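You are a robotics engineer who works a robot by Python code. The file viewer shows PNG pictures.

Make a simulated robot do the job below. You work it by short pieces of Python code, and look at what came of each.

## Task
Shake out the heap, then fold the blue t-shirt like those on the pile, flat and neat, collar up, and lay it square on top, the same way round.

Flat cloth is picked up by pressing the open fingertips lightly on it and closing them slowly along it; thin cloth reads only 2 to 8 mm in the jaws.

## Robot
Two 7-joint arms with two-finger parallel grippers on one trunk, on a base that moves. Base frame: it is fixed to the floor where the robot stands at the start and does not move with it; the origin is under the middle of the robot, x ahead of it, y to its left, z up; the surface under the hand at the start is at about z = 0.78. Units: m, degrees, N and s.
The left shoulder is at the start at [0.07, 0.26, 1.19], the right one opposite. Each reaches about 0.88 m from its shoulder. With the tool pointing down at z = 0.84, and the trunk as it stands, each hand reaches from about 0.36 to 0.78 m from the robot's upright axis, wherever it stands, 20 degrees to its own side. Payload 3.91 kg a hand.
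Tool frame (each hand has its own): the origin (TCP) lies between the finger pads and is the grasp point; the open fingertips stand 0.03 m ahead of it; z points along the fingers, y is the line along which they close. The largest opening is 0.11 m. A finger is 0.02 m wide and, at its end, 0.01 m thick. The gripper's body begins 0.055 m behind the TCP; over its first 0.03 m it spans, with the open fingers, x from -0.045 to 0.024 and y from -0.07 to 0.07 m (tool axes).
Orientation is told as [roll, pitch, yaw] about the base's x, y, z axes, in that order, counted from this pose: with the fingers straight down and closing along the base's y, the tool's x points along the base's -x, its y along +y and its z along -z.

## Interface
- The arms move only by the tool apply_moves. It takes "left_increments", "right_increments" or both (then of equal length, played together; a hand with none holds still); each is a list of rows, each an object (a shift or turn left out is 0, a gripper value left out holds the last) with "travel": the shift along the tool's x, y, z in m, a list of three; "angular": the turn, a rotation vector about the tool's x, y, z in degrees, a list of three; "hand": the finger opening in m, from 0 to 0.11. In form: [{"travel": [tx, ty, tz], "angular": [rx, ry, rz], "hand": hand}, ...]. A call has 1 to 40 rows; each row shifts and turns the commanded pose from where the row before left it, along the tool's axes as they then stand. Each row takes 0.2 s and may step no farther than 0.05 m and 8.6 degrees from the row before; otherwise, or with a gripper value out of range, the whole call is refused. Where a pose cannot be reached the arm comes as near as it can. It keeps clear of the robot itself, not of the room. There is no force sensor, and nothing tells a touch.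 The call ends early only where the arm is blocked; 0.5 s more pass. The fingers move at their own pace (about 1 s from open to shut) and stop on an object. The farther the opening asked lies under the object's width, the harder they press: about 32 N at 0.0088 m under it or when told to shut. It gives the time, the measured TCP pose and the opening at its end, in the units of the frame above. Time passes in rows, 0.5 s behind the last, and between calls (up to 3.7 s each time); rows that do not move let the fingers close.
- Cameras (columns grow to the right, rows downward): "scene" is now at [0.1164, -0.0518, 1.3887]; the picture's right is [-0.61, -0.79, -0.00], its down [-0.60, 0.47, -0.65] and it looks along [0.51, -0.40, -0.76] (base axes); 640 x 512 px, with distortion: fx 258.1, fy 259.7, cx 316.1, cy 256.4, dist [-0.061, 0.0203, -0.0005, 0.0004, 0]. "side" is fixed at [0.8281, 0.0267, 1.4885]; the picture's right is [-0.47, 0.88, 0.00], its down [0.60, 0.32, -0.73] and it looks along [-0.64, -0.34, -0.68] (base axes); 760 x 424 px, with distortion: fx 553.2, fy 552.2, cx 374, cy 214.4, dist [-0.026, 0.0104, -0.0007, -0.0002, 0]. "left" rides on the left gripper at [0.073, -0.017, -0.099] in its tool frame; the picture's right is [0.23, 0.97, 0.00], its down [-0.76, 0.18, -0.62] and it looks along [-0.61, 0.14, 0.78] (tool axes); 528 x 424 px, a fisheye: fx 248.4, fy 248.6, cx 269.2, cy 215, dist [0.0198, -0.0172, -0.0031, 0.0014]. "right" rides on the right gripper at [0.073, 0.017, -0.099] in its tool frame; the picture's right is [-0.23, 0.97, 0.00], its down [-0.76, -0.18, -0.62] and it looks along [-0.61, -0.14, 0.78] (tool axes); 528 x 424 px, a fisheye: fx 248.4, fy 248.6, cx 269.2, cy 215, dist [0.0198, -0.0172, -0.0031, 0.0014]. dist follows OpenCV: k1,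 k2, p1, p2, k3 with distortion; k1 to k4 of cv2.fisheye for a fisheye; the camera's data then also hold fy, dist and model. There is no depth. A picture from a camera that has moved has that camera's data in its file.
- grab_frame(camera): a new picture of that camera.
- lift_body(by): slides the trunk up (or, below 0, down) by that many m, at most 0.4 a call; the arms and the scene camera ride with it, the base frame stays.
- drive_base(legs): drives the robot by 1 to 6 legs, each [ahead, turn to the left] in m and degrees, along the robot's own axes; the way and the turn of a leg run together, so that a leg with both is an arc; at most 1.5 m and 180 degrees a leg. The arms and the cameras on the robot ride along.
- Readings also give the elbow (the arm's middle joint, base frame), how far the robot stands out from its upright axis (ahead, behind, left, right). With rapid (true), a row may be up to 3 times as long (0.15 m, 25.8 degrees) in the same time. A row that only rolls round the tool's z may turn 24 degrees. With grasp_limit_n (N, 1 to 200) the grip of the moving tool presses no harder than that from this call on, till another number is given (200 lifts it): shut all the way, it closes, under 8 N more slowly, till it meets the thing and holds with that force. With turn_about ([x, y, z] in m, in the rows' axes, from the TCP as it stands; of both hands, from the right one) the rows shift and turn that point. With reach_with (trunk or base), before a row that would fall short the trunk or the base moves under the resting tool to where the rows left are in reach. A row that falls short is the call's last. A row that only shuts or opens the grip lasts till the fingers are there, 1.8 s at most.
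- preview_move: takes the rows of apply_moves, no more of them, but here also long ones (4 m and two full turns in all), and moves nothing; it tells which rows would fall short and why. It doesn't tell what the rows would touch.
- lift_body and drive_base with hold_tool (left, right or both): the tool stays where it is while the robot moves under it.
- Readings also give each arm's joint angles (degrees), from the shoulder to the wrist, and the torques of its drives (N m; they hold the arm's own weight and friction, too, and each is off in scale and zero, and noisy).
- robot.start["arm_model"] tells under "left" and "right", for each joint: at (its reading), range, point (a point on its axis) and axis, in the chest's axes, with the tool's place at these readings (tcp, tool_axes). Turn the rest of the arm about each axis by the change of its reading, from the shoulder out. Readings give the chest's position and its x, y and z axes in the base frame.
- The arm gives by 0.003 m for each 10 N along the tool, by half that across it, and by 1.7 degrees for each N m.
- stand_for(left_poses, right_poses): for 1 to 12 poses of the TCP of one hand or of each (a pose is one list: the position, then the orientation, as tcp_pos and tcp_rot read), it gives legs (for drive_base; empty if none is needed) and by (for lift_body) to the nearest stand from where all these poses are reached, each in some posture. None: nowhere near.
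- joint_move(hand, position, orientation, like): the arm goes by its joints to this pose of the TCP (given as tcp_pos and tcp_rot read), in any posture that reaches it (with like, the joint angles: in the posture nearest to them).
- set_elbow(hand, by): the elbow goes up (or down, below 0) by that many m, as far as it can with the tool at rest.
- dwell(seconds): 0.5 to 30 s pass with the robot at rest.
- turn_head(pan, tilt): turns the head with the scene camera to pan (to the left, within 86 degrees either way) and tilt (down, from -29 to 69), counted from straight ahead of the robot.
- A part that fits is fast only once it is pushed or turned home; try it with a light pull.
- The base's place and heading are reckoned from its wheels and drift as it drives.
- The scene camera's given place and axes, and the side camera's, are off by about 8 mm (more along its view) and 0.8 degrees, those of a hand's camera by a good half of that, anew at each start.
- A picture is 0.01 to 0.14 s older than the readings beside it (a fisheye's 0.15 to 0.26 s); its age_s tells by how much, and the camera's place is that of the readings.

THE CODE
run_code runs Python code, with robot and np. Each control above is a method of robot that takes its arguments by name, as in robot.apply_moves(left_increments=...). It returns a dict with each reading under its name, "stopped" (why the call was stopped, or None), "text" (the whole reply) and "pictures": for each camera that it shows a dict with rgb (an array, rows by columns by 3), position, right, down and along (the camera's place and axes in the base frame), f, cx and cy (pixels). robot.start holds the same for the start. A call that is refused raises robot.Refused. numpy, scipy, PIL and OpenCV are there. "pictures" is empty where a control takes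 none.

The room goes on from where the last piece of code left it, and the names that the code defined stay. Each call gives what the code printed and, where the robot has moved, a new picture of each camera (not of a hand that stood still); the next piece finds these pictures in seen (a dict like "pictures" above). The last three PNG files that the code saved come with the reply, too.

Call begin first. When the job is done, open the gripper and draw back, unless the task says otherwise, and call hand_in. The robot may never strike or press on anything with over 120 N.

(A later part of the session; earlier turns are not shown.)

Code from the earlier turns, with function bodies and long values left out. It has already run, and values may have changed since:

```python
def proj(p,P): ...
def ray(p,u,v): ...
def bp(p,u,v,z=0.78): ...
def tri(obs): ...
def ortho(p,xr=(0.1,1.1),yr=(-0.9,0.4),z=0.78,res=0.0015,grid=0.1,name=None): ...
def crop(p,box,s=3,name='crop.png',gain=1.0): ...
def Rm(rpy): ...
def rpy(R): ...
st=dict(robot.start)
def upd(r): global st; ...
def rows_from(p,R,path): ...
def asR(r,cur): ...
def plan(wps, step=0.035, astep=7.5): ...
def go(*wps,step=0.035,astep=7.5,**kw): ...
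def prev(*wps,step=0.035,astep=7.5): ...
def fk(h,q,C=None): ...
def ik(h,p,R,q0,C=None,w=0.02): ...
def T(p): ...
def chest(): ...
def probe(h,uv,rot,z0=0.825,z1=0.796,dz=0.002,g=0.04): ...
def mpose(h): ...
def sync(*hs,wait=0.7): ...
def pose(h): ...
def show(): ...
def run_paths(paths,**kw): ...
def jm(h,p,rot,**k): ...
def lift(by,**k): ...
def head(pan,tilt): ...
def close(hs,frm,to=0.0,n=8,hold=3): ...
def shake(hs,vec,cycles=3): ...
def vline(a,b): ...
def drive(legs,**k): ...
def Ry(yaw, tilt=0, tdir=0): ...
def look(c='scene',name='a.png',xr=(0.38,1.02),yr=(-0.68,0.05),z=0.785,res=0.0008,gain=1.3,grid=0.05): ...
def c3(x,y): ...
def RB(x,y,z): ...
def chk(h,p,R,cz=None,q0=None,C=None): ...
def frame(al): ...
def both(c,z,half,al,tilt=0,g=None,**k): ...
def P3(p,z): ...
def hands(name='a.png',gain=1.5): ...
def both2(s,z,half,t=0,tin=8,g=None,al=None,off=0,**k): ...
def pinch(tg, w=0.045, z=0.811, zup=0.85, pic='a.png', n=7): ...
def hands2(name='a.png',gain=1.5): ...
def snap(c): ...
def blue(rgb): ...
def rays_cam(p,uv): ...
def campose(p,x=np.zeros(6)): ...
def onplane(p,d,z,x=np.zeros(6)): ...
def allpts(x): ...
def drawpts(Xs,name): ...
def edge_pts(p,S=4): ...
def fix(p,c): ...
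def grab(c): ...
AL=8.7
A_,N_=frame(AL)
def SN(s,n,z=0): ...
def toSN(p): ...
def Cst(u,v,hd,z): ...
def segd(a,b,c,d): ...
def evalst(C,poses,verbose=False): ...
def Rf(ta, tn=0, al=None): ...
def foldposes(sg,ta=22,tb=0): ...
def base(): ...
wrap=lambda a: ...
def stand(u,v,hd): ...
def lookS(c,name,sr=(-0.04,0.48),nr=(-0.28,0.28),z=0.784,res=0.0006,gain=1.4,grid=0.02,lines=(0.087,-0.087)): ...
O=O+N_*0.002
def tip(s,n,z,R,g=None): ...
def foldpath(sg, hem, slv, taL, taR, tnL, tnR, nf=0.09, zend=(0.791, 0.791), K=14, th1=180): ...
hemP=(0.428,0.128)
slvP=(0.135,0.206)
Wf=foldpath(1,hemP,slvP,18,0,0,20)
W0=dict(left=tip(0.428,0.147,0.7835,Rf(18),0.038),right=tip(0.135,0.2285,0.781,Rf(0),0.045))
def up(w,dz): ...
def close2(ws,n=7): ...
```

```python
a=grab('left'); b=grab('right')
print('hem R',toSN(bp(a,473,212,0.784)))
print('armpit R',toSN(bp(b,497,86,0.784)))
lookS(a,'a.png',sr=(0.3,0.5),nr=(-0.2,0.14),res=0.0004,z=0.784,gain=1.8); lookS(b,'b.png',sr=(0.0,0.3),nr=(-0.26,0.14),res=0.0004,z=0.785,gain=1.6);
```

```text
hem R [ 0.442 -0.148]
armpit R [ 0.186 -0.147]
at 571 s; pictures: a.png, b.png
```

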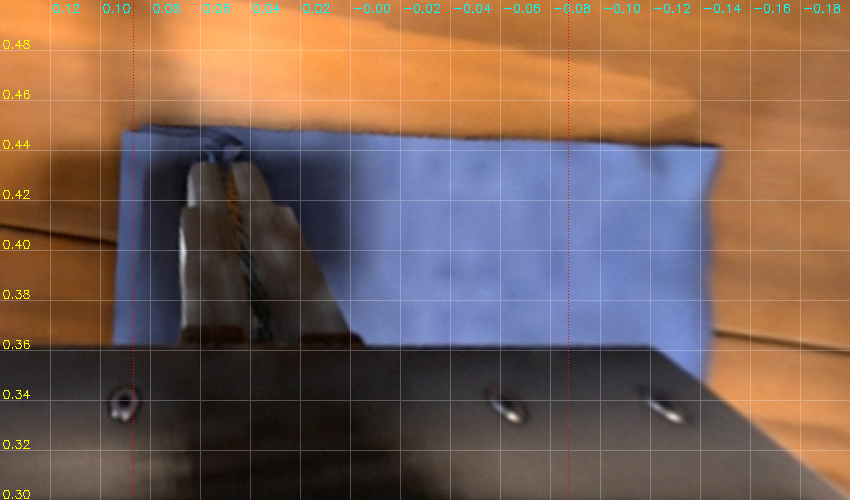

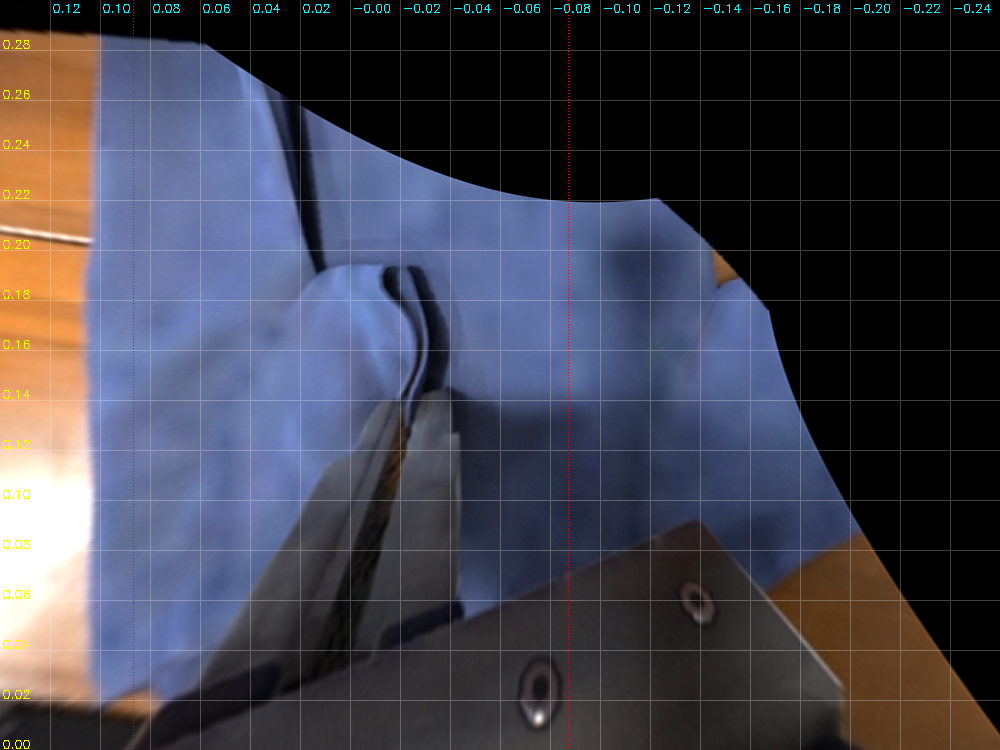

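```python
O=O+N_*0.016
Wf=foldpath(1,(0.428,0.129),(0.135,0.209),18,0,0,20,nf=0.0935)
go(*Wf[11:2:-1],step=0.015)
go(*Wf[4:],step=0.015); upd(robot.dwell(seconds=0.6)); show()
lookS('scene','a.png',nr=(-0.28,0.16),z=0.787); lookS('left','c.png',sr=(0.3,0.5),nr=(-0.2,0.14),res=0.0004,z=0.786,gain=1.8);
```

```text
left [ 0.84  -0.195  0.822] [   0.4   17.9 -171.3] err [0.7 1.6 2.7] w 0.0029 q [  89   -2 -122   58  -63   -2    6] elb [ 0.69 -0.01  1.18]
right [ 0.572 -0.329  0.821] [ -19.8    0.  -171.3] err [-1.1  0.6  1.4] w 0.0035 q [  89   24 -115  100  -52   10  -48] elb [ 0.42 -0.56  1.18]
t 580.3 chest [ 0.193 -0.029  1.197]
at 580 s; pictures: scene, right, left, side, a.png, c.png
```

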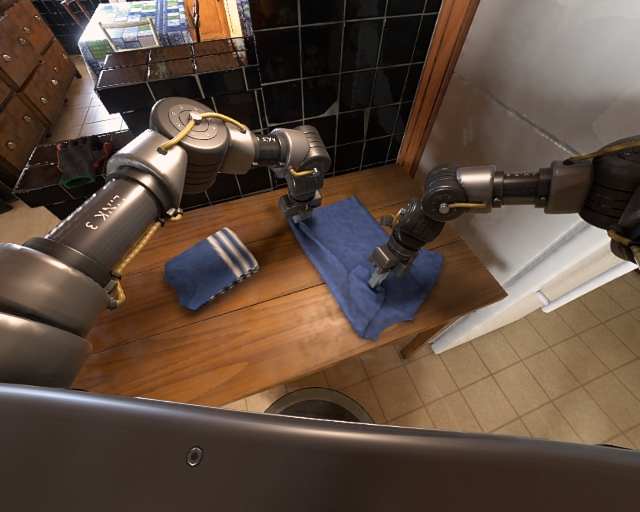

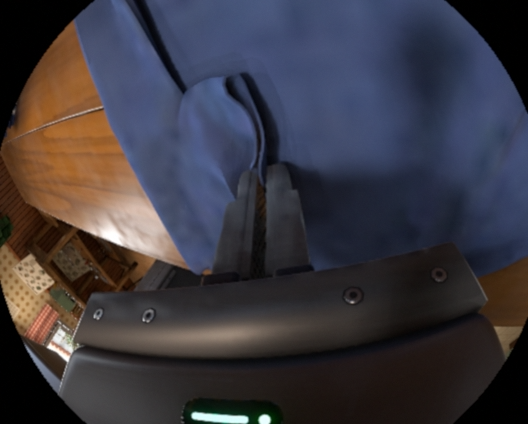

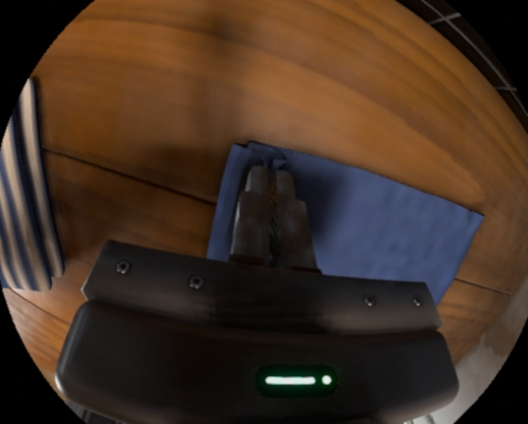

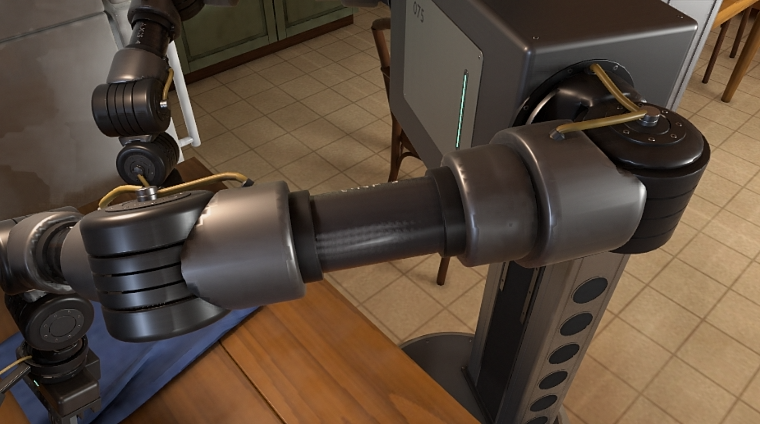

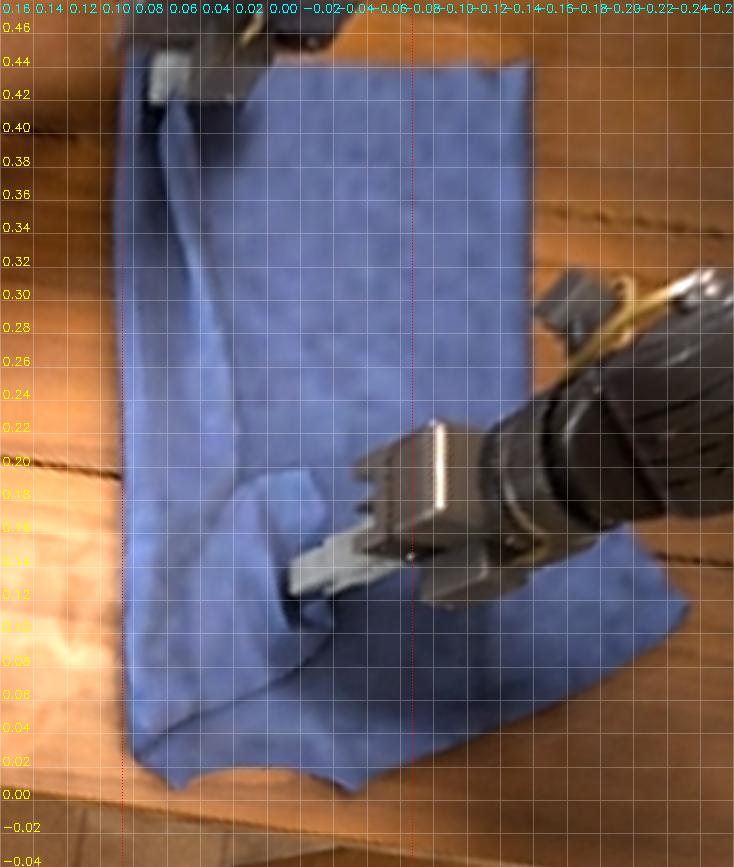

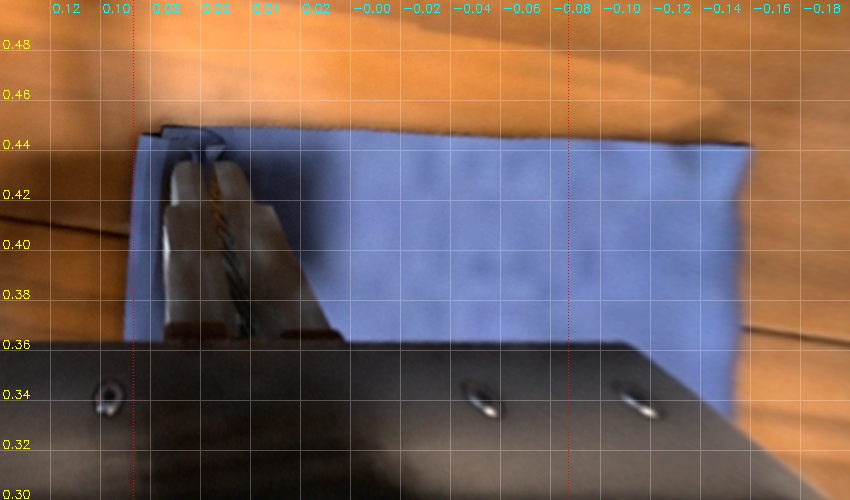

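```python
go(dict(left=(None,None,0.016),right=(None,None,0.016),n=4))
go(dict(left=tip(0.428,0.02,0.793,Rf(18),0.016),right=tip(0.135,-0.068,0.795,Rf(0,12),0.016),step=0.008))
go(dict(left=tip(0.428,0.015,0.84,Rf(18),0.016),right=tip(0.135,-0.072,0.84,Rf(0,8),0.016),step=0.02))
go(dict(left=tip(0.33,0.07,0.92,Rf(12),0.11),right=tip(0.10,0.0,0.92,Rf(0,0),0.11)))
upd(robot.dwell(seconds=0.6)); show()
lookS('left','a.png',sr=(0.2,0.5),nr=(-0.2,0.14),res=0.0004,z=0.786,gain=1.6); lookS('right','b.png',sr=(-0.02,0.26),nr=(-0.26,0.14),res=0.0004,z=0.787,gain=1.5);
```

```text
left [ 0.747 -0.198  0.949] [   0.1   12.2 -171.3] err [ 3.4  1.7 -0.5] w 0.1101 q [ 106    2 -115   86  -72    6   25] elb [0.69 0.02 1.28]
right [ 0.529 -0.304  0.95 ] [  -0.2    0.1 -171.3] err [-3.6 -1.   0.1] w 0.1094 q [ 108   16 -110  123  -68    6  -18] elb [ 0.45 -0.51  1.3 ]
t 586.7 chest [ 0.193 -0.028  1.195]
at 587 s; pictures: scene, right, left, side, a.png, b.png
```

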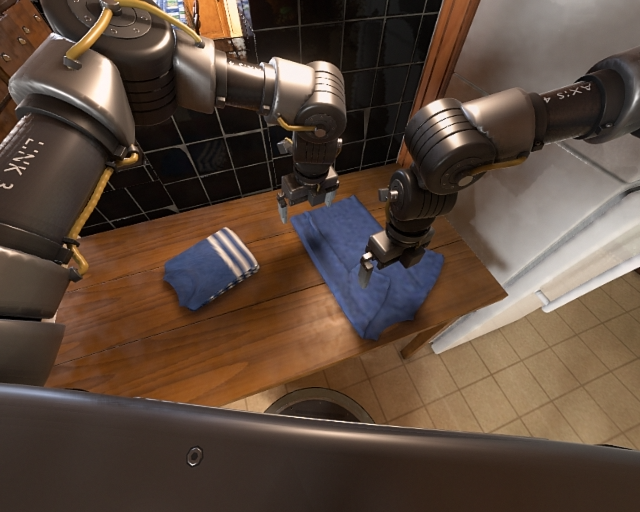

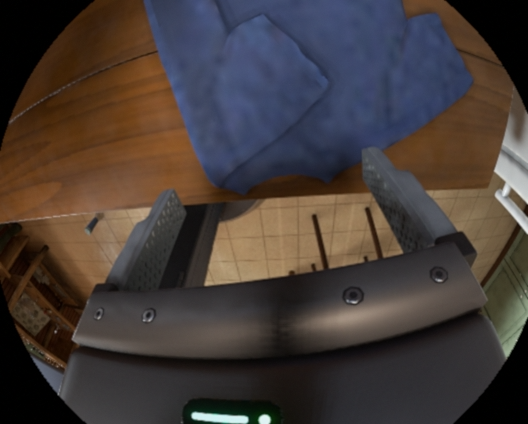

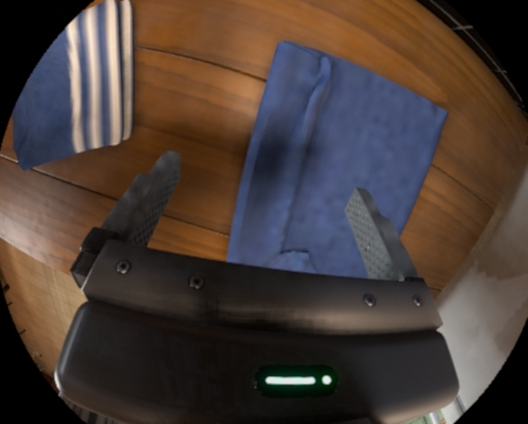

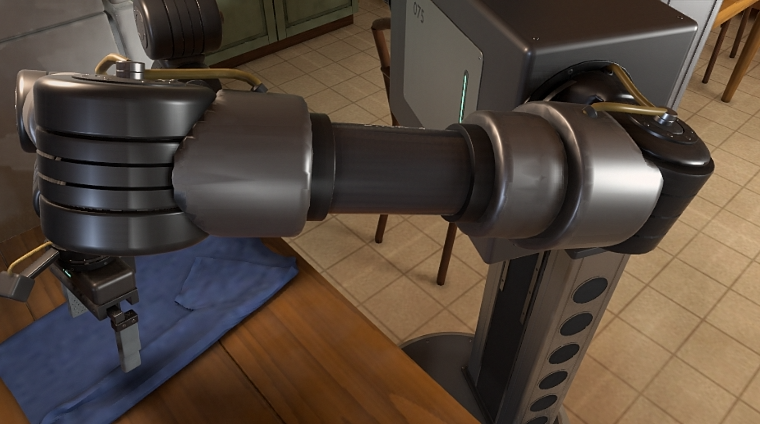

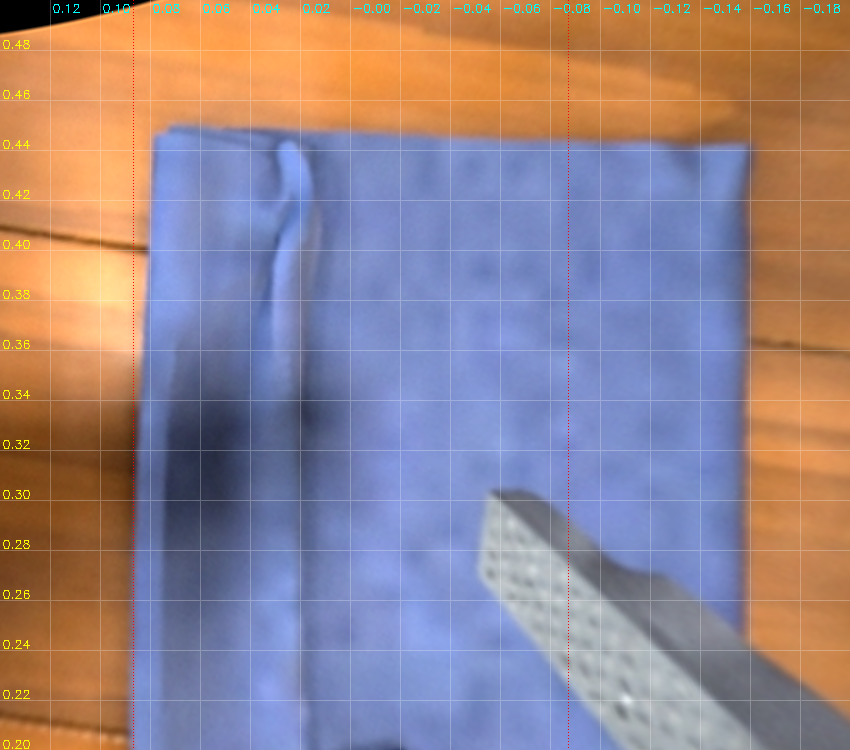

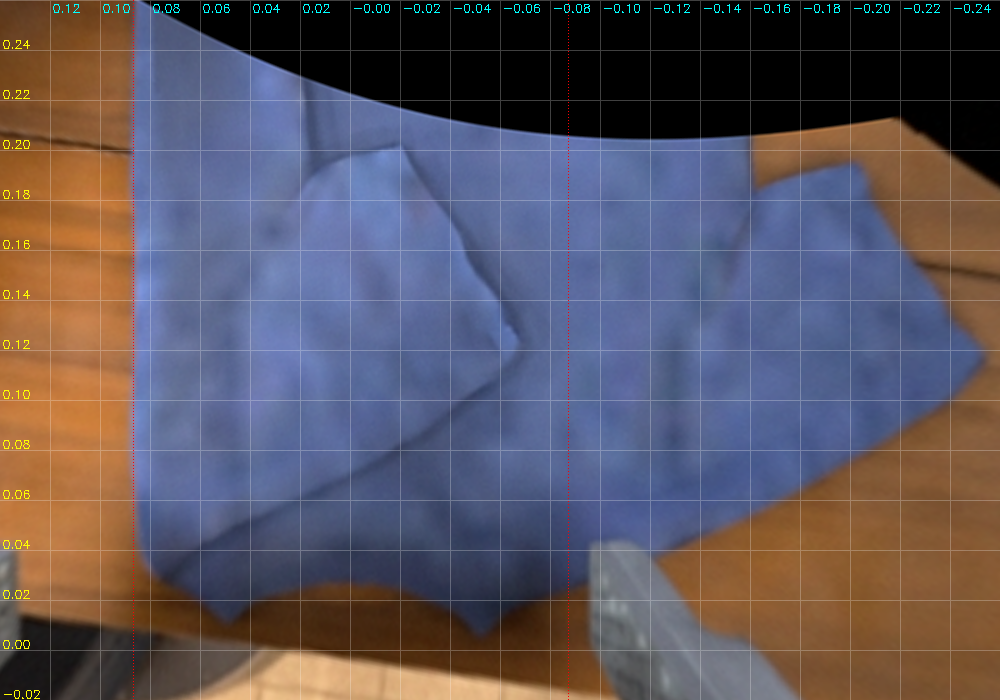

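```python
def iron(sg,n=0.080,zs=0.7875,zh=0.7855,taL=12):
    # left holds near hem, right slides to the shoulder; then right holds, left slides to the hem
    go(dict(left=tip(0.41,sg*0.055,0.83,Rf(taL),0.0),right=tip(0.24,sg*n,0.83,Rf(0),0.0)),dict(left=(None,),n=4))
    go(dict(left=tip(0.41,sg*0.055,zh+0.002,Rf(taL)),right=tip(0.24,sg*n,zs,Rf(0)),step=0.012),dict(left=(None,),n=1)); show()
    go(dict(right=tip(0.04,sg*n,zs,Rf(0)),step=0.015))
    go(dict(right=tip(0.04,sg*n,0.81,Rf(0)),left=tip(0.41,sg*0.055,0.82,Rf(taL))),dict(right=tip(0.08,sg*0.06,0.81,Rf(0)),left=tip(0.25,sg*n,0.82,Rf(0))))
    go(dict(right=tip(0.08,sg*0.06,zh,Rf(0)),left=tip(0.25,sg*n,zs,Rf(0)),step=0.012),dict(left=(None,),n=1)); show()
    go(dict(left=tip(0.435,sg*(n-0.006),zs+0.002,Rf(taL)),step=0.015))
    go(dict(left=tip(0.435,sg*(n-0.006),0.83,Rf(taL)),right=tip(0.08,sg*0.06,0.83,Rf(0))))
iron(1)
go(dict(left=tip(0.33,0.07,0.92,Rf(12),0.11),right=tip(0.12,0.0,0.92,Rf(0,0),0.11)))
upd(robot.dwell(seconds=0.6)); show()
lookS('left','a.png',sr=(0.2,0.5),nr=(-0.2,0.14),res=0.0004,z=0.786,gain=1.6); lookS('right','b.png',sr=(-0.02,0.26),nr=(-0.26,0.14),res=0.0004,z=0.787,gain=1.5);
```

```text
left [ 0.824 -0.202  0.818] [   0.1   12.2 -171.3] err [-1.   0.6  1.1] w 0.0 q [  90   -3 -126   57  -60    7    8] elb [ 0.69 -0.01  1.18]
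right [ 0.656 -0.202  0.817] [   0.    -0.2 -171.2] err [-3.5  0.7 -0.1] w 0.0 q [  91   -9 -118   79  -62    6  -34] elb [ 0.53 -0.37  1.19]
t 590.3 chest [ 0.194 -0.029  1.199]
left [ 0.669 -0.201  0.818] [   0.     0.1 -171.3] err [-0.3 -0.4  0.8] w 0.0 q [  91    2 -115   87  -66    2   28] elb [0.7  0.01 1.18]
right [ 0.503 -0.249  0.816] [   0.    -0.2 -171.2] err [-1.2 -2.5  0.3] w 0.0 q [  91    6 -117  119  -66  -11  -12] elb [ 0.49 -0.46  1.18]
t 596.6 chest [ 0.193 -0.028  1.187]
left [ 0.744 -0.2    0.95 ] [   0.2   12.  -171.2] err [-0.1 -0.8  0.8] w 0.1099 q [ 108    1 -117   86  -70    9   27] elb [0.69 0.01 1.3 ]
right [ 0.549 -0.3    0.951] [  -0.1   -0.2 -171.2] err [-4.1 -0.2  0.9] w 0.1098 q [ 107   15 -108  118  -70    9  -21] elb [ 0.45 -0.5   1.29]
t 602.5 chest [ 0.192 -0.028  1.19 ]
at 603 s; pictures: scene, right, side, a.png, b.png
```

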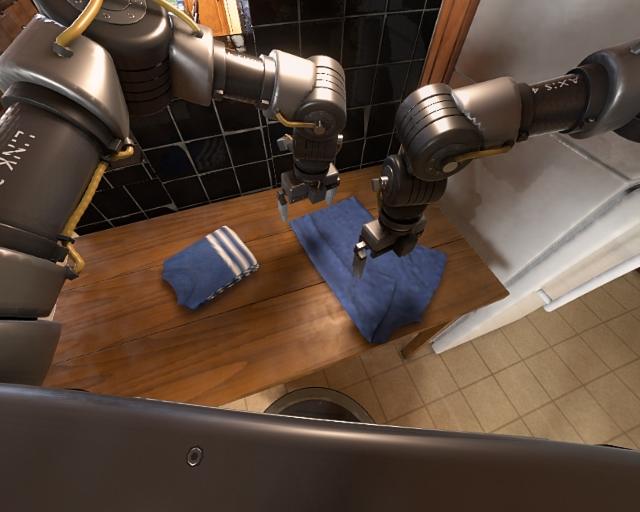

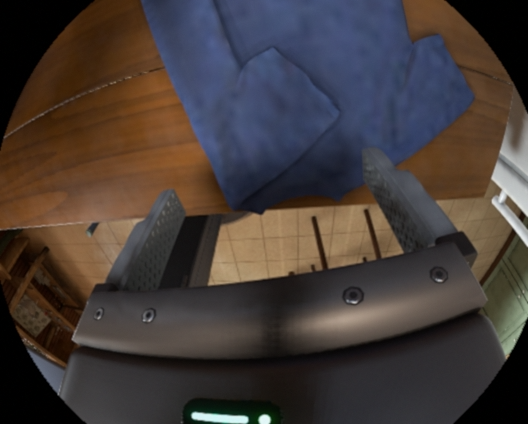

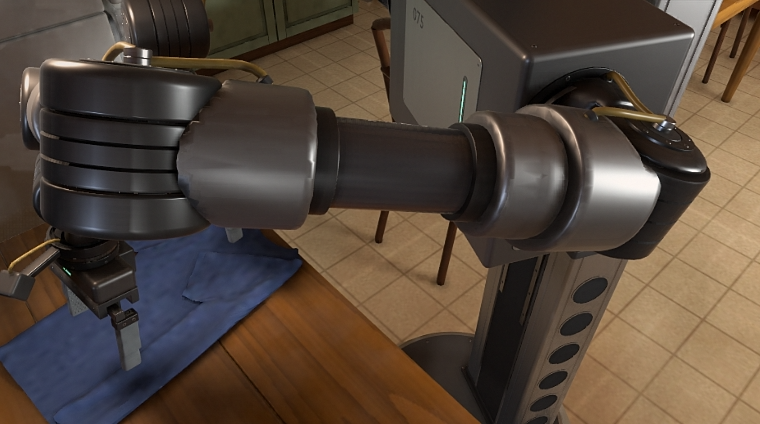

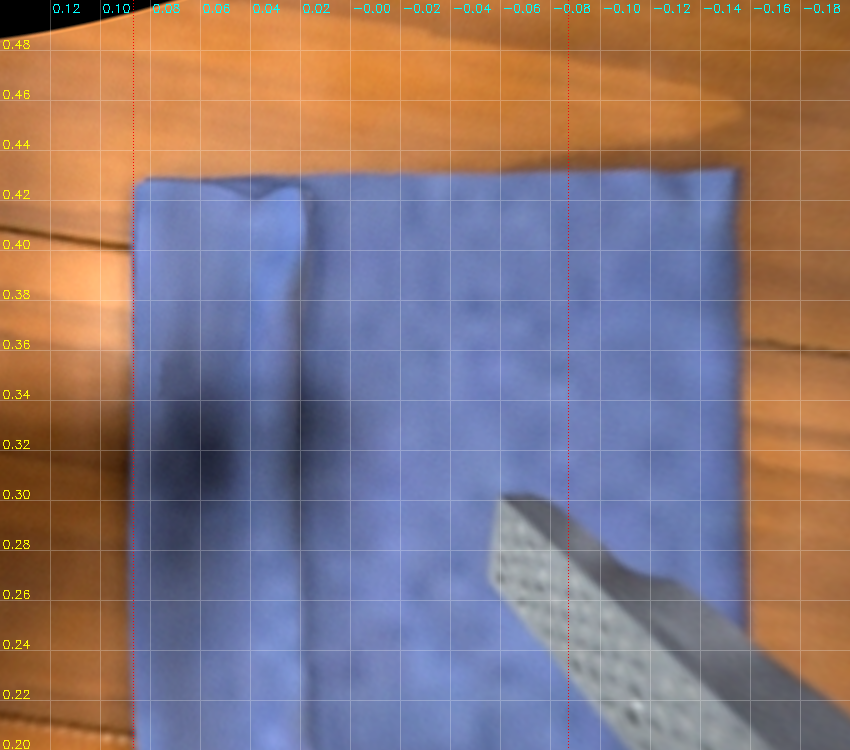

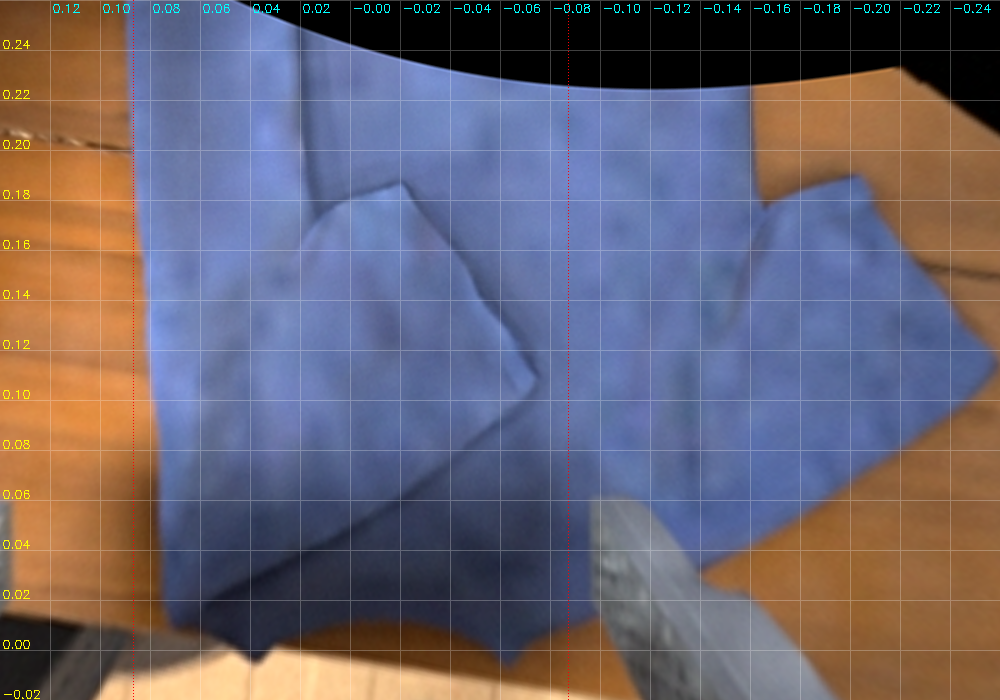

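```python
O=SN(-0.0065,-0.013); AL+=2.35; A_,N_=frame(AL); print(O,AL)
go(dict(left=(RB(0.52,0.15,1.0),None),right=(RB(0.46,-0.12,1.0),None)))
stand(0.215,-0.11,-35); lift(1.16-chest()[0][2])
go(dict(left=tip(0.38,-0.12,0.88,Rf(20),0.11),right=tip(0.14,-0.20,0.88,Rf(0),0.11)))
head(8,55); upd(robot.dwell(seconds=0.7)); show()
lookS('left','a.png',sr=(0.25,0.5),nr=(-0.22,0.12),res=0.0004,gain=1.7); lookS('right','b.png',sr=(-0.02,0.25),nr=(-0.28,0.1),res=0.0004,gain=1.7);
```

```text
[ 0.43  -0.332  0.   ] 11.049999999999999
legs -52.1 0.085
base [  0.21   -0.112 -35.2  ]
  off right [-0.001  0.001 -0.005] 0.4
left [ 0.813 -0.381  0.909] [   0.2   20.  -168.9] err [-3.  -2.2  1.3] w 0.1099 q [ 106   -1 -126   70  -70    8   27] elb [ 0.7  -0.18  1.25]
right [ 0.604 -0.501  0.908] [   0.    -0.1 -169. ] err [-1.3 -0.2 -1.7] w 0.1098 q [ 107    8 -118   90  -65   16  -55] elb [ 0.4  -0.6   1.26]
t 617.4 chest [ 0.214 -0.11   1.163]
at 617 s; pictures: scene, right, left, side, a.png, b.png
```

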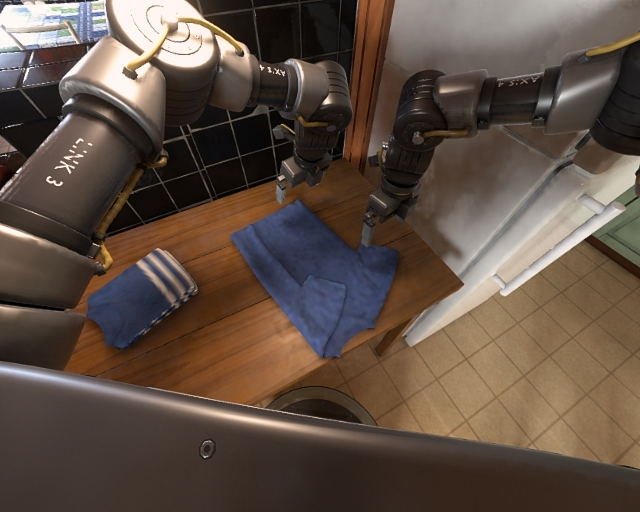

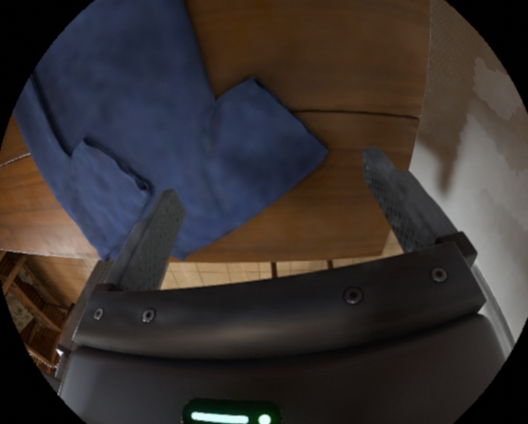

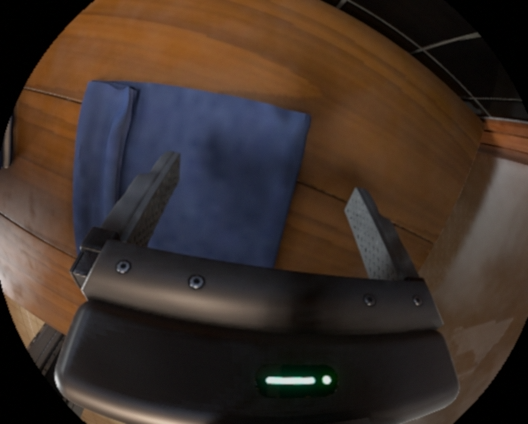

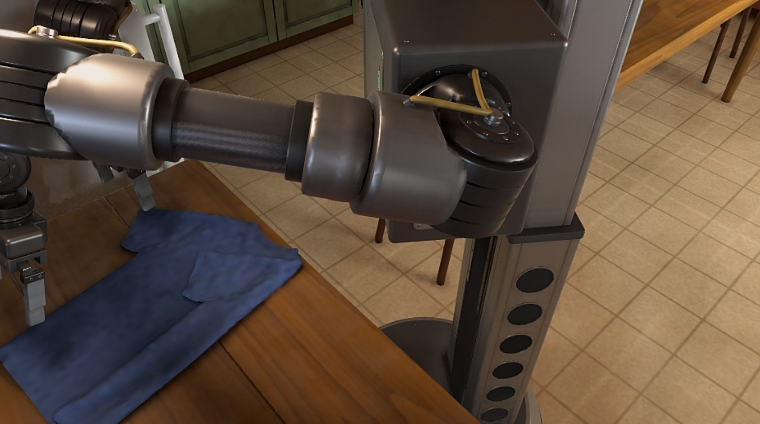

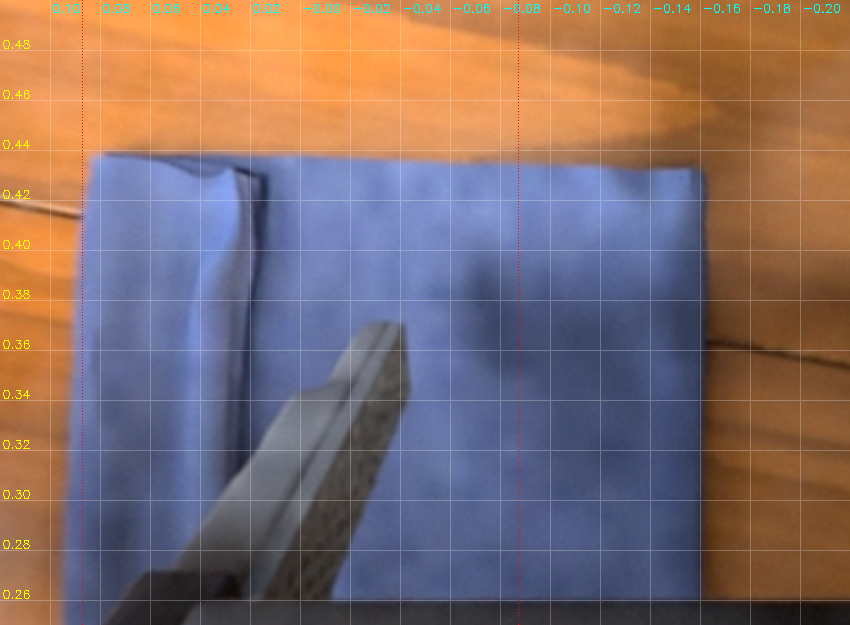

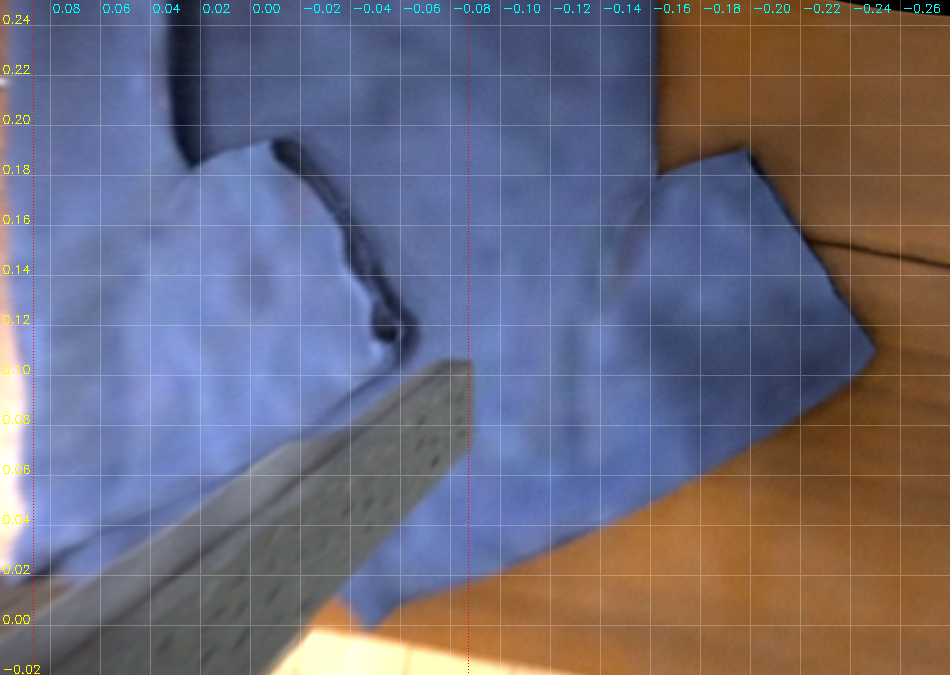

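```python
W0=dict(left=tip(0.415,-0.149,0.7835,Rf(20),0.038),right=tip(0.128,-0.2265,0.781,Rf(0),0.045))
Wf=foldpath(-1,(0.415,0.130+0.015),(0.128,0.204+0.016),20,0,10,20,nf=0.0915+0.015,zend=(0.791,0.797))
r=prev(W0,*Wf,step=0.05,astep=8.5)
if 'every row' in r['text']:
    go(up(W0,0.035),dict(left=(None,),n=3)); go(dict(W0,step=0.01),dict(left=(None,),n=1)); show(); hands('a.png',1.9)
    close2({'left':0.038,'right':0.045})
    go(*Wf[:6],step=0.015); upd(robot.dwell(seconds=0.5)); show()
    lookS('left','b.png',sr=(0.3,0.5),nr=(-0.2,0.12),res=0.0004,gain=1.8); lookS('right','c.png',sr=(-0.02,0.25),nr=(-0.2,0.12),res=0.0004,gain=1.7);
```

```text
every row is in reach
left [ 0.856 -0.4    0.813] [  -0.1   19.9 -168.8] err [ 0.2 -0.   1.7] w 0.0382 q [  91   -8 -132   43  -65   11   14] elb [ 0.68 -0.21  1.15]
right [ 0.601 -0.531  0.811] [   0.    -0.1 -169.1] err [ 1.6 -2.2  0.5] w 0.0442 q [  98    9 -124   84  -58   11  -60] elb [ 0.41 -0.61  1.2 ]
t 620.2 chest [ 0.212 -0.11   1.158]
widths [0.0033, 0.0028]
left [ 0.848 -0.365  0.846] [  -0.1   19.7 -168.7] err [-0.8  1.8 -0.1] w 0.0033 q [  97    1 -126   62  -68    4   20] elb [ 0.72 -0.17  1.19]
right [ 0.581 -0.437  0.911] [  -0.1   -0.1 -169. ] err [-0.1 -1.   0.1] w 0.0028 q [ 107    6 -113  101  -66   13  -42] elb [ 0.41 -0.58  1.26]
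t 627.2 chest [ 0.214 -0.11   1.159]
at 627 s; pictures: scene, right, left, side, a.png, b.png, c.png
```

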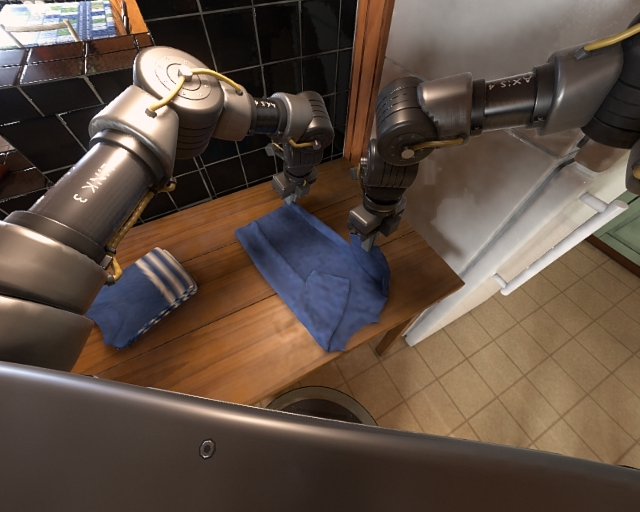

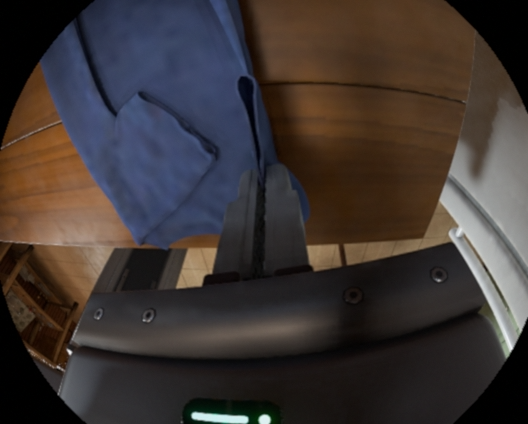

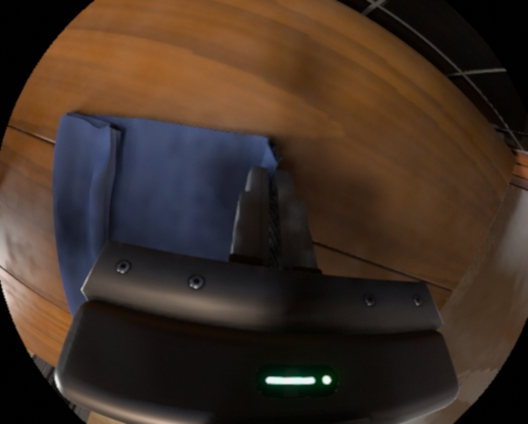

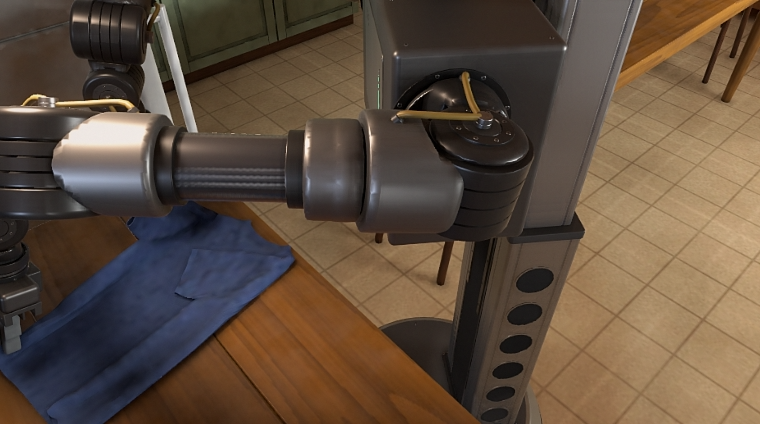

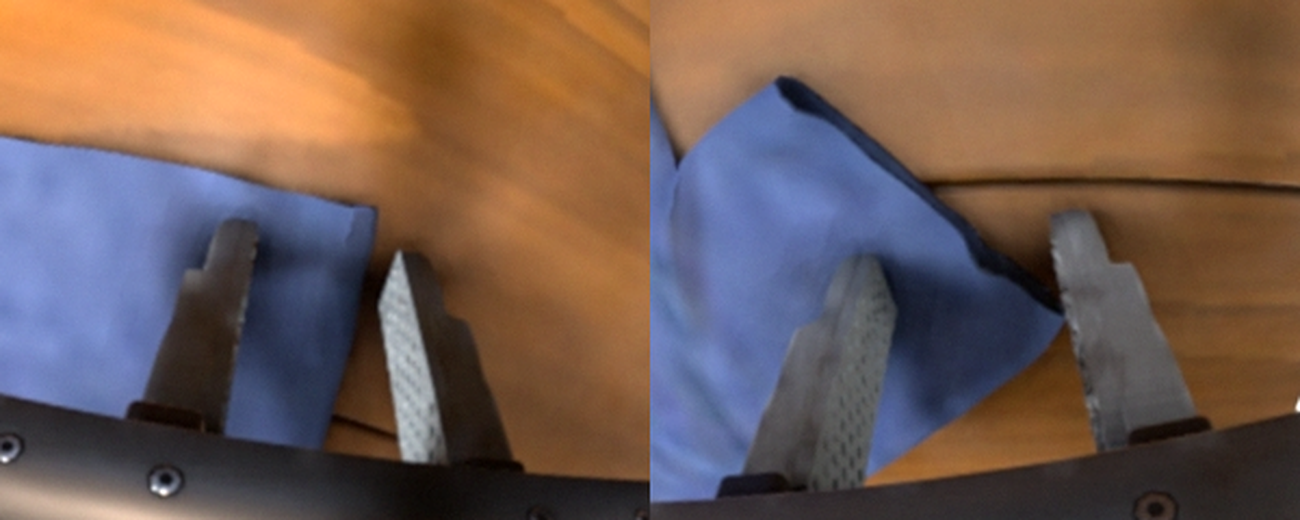

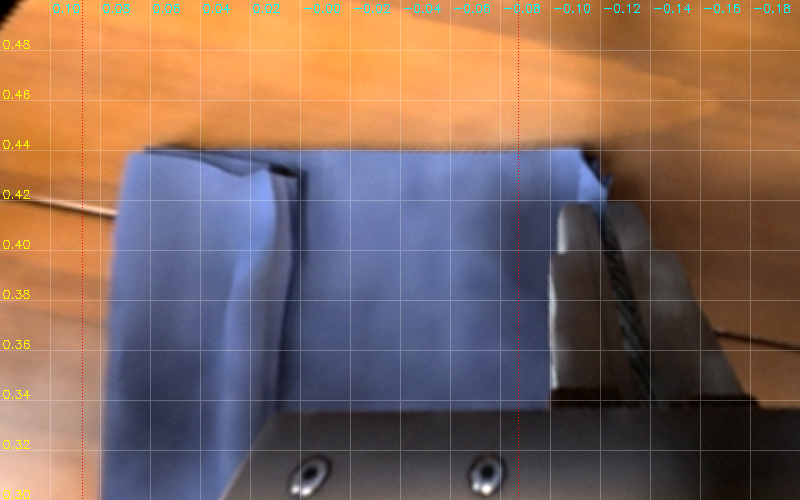

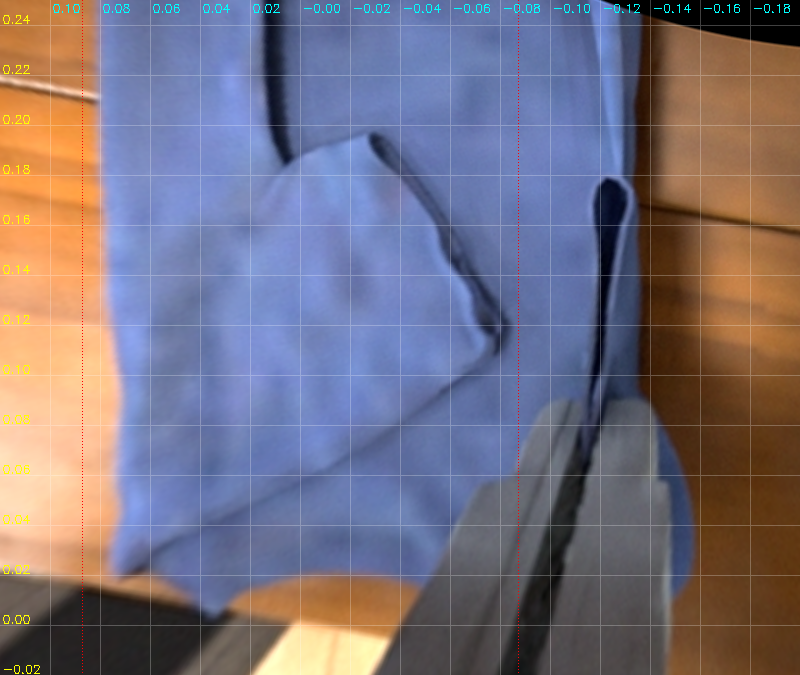

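```python
go(*Wf[6:],step=0.015); upd(robot.dwell(seconds=0.6)); show()
O=O-N_*0.016+A_*0.004
lookS('scene','a.png',nr=(-0.18,0.16),z=0.787); lookS('left','b.png',sr=(0.3,0.5),nr=(-0.16,0.14),res=0.0004,gain=1.8,z=0.786); hands('c.png',1.8);
```

```text
left [ 0.839 -0.317  0.818] [  10.2   19.6 -165.2] err [-0.6 -0.7 -1.2] w 0.0033 q [  96   15 -122   85  -61  -14   29] elb [ 0.77 -0.09  1.18]
right [ 0.551 -0.294  0.825] [  19.6    0.3 -169.1] err [-0.8 -4.  -0.5] w 0.0028 q [  96  -24 -113  100  -83   -4  -13] elb [ 0.49 -0.41  1.18]
t 631.6 chest [ 0.214 -0.111  1.157]
at 632 s; pictures: scene, right, left, side, a.png, b.png, c.png
```

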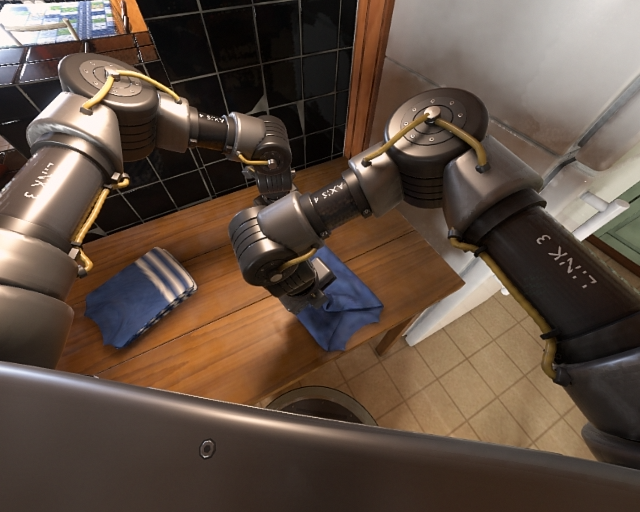

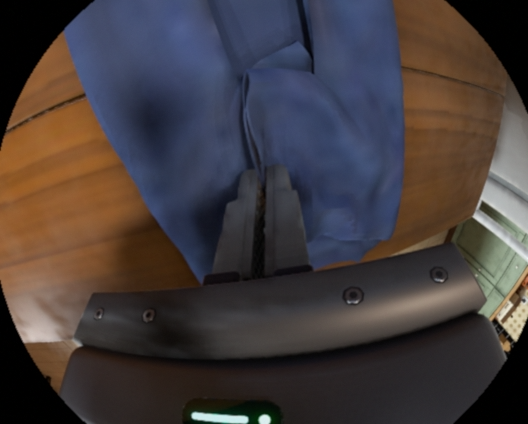

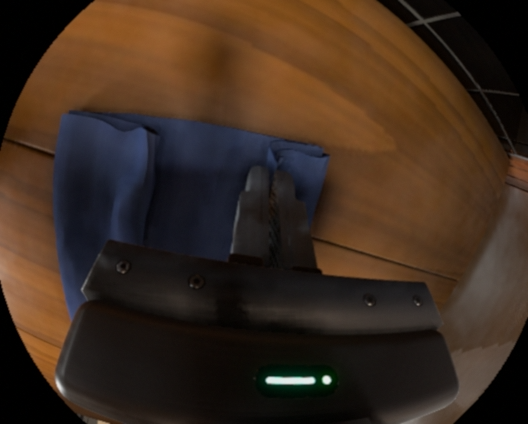

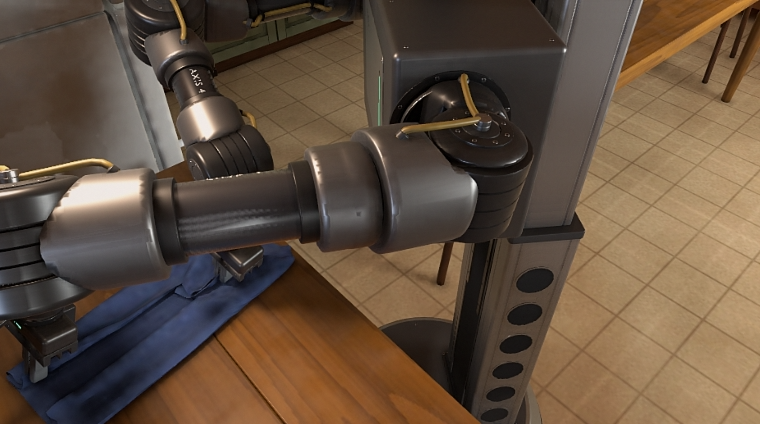

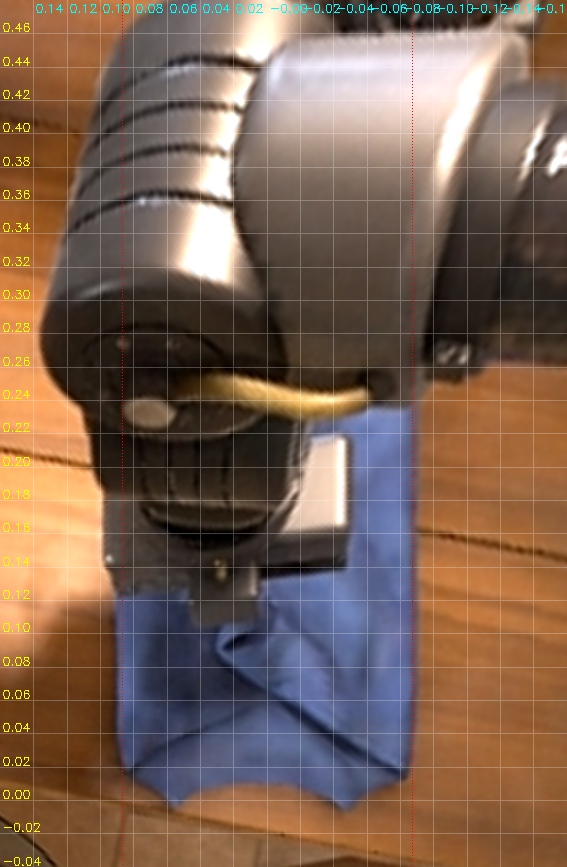

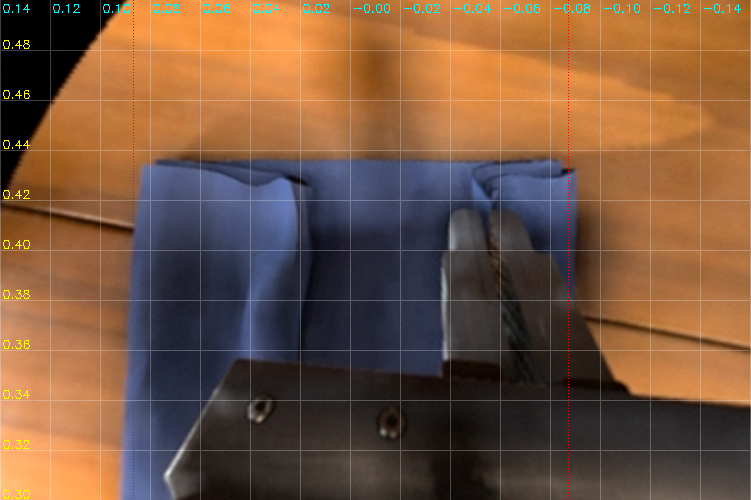

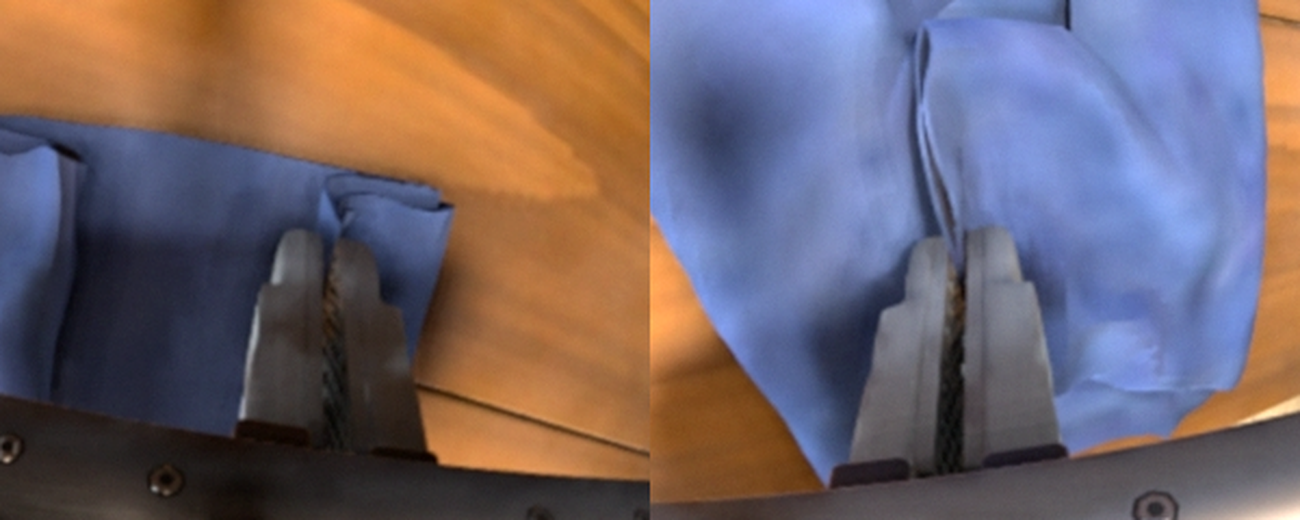

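```python
go(dict(left=(None,None,0.016),right=(None,None,0.016),n=4))
go(dict(left=tip(0.411,-0.018,0.794,Rf(20,-8),0.016),right=tip(0.124,0.066,0.799,Rf(0,-3),0.016),step=0.008))
go(dict(left=tip(0.411,-0.015,0.84,Rf(20),0.016),right=tip(0.124,0.068,0.84,Rf(0,0),0.016),step=0.02))
go(dict(left=tip(0.35,0.02,0.92,Rf(12),0.11),right=tip(0.12,-0.02,0.92,Rf(0,0),0.11)))
upd(robot.dwell(seconds=0.6)); show()
lookS('left','a.png',sr=(0.2,0.5),nr=(-0.14,0.14),res=0.0004,z=0.786,gain=1.7); lookS('right','b.png',sr=(-0.02,0.26),nr=(-0.14,0.14),res=0.0004,z=0.787,gain=1.6);
```

```text
left [ 0.767 -0.262  0.95 ] [  -0.1   11.9 -168.9] err [-2.9 -1.4  0.3] w 0.1102 q [ 116   18 -122  105  -70    9   39] elb [ 0.75 -0.06  1.3 ]
right [ 0.558 -0.346  0.952] [  -0.1   -0.1 -168.9] err [-0.4 -3.3  2.1] w 0.1095 q [ 110   -1 -103  108  -71   15  -27] elb [ 0.43 -0.54  1.29]
t 643.2 chest [ 0.213 -0.11   1.16 ]
at 643 s; pictures: scene, right, left, side, a.png, b.png
```

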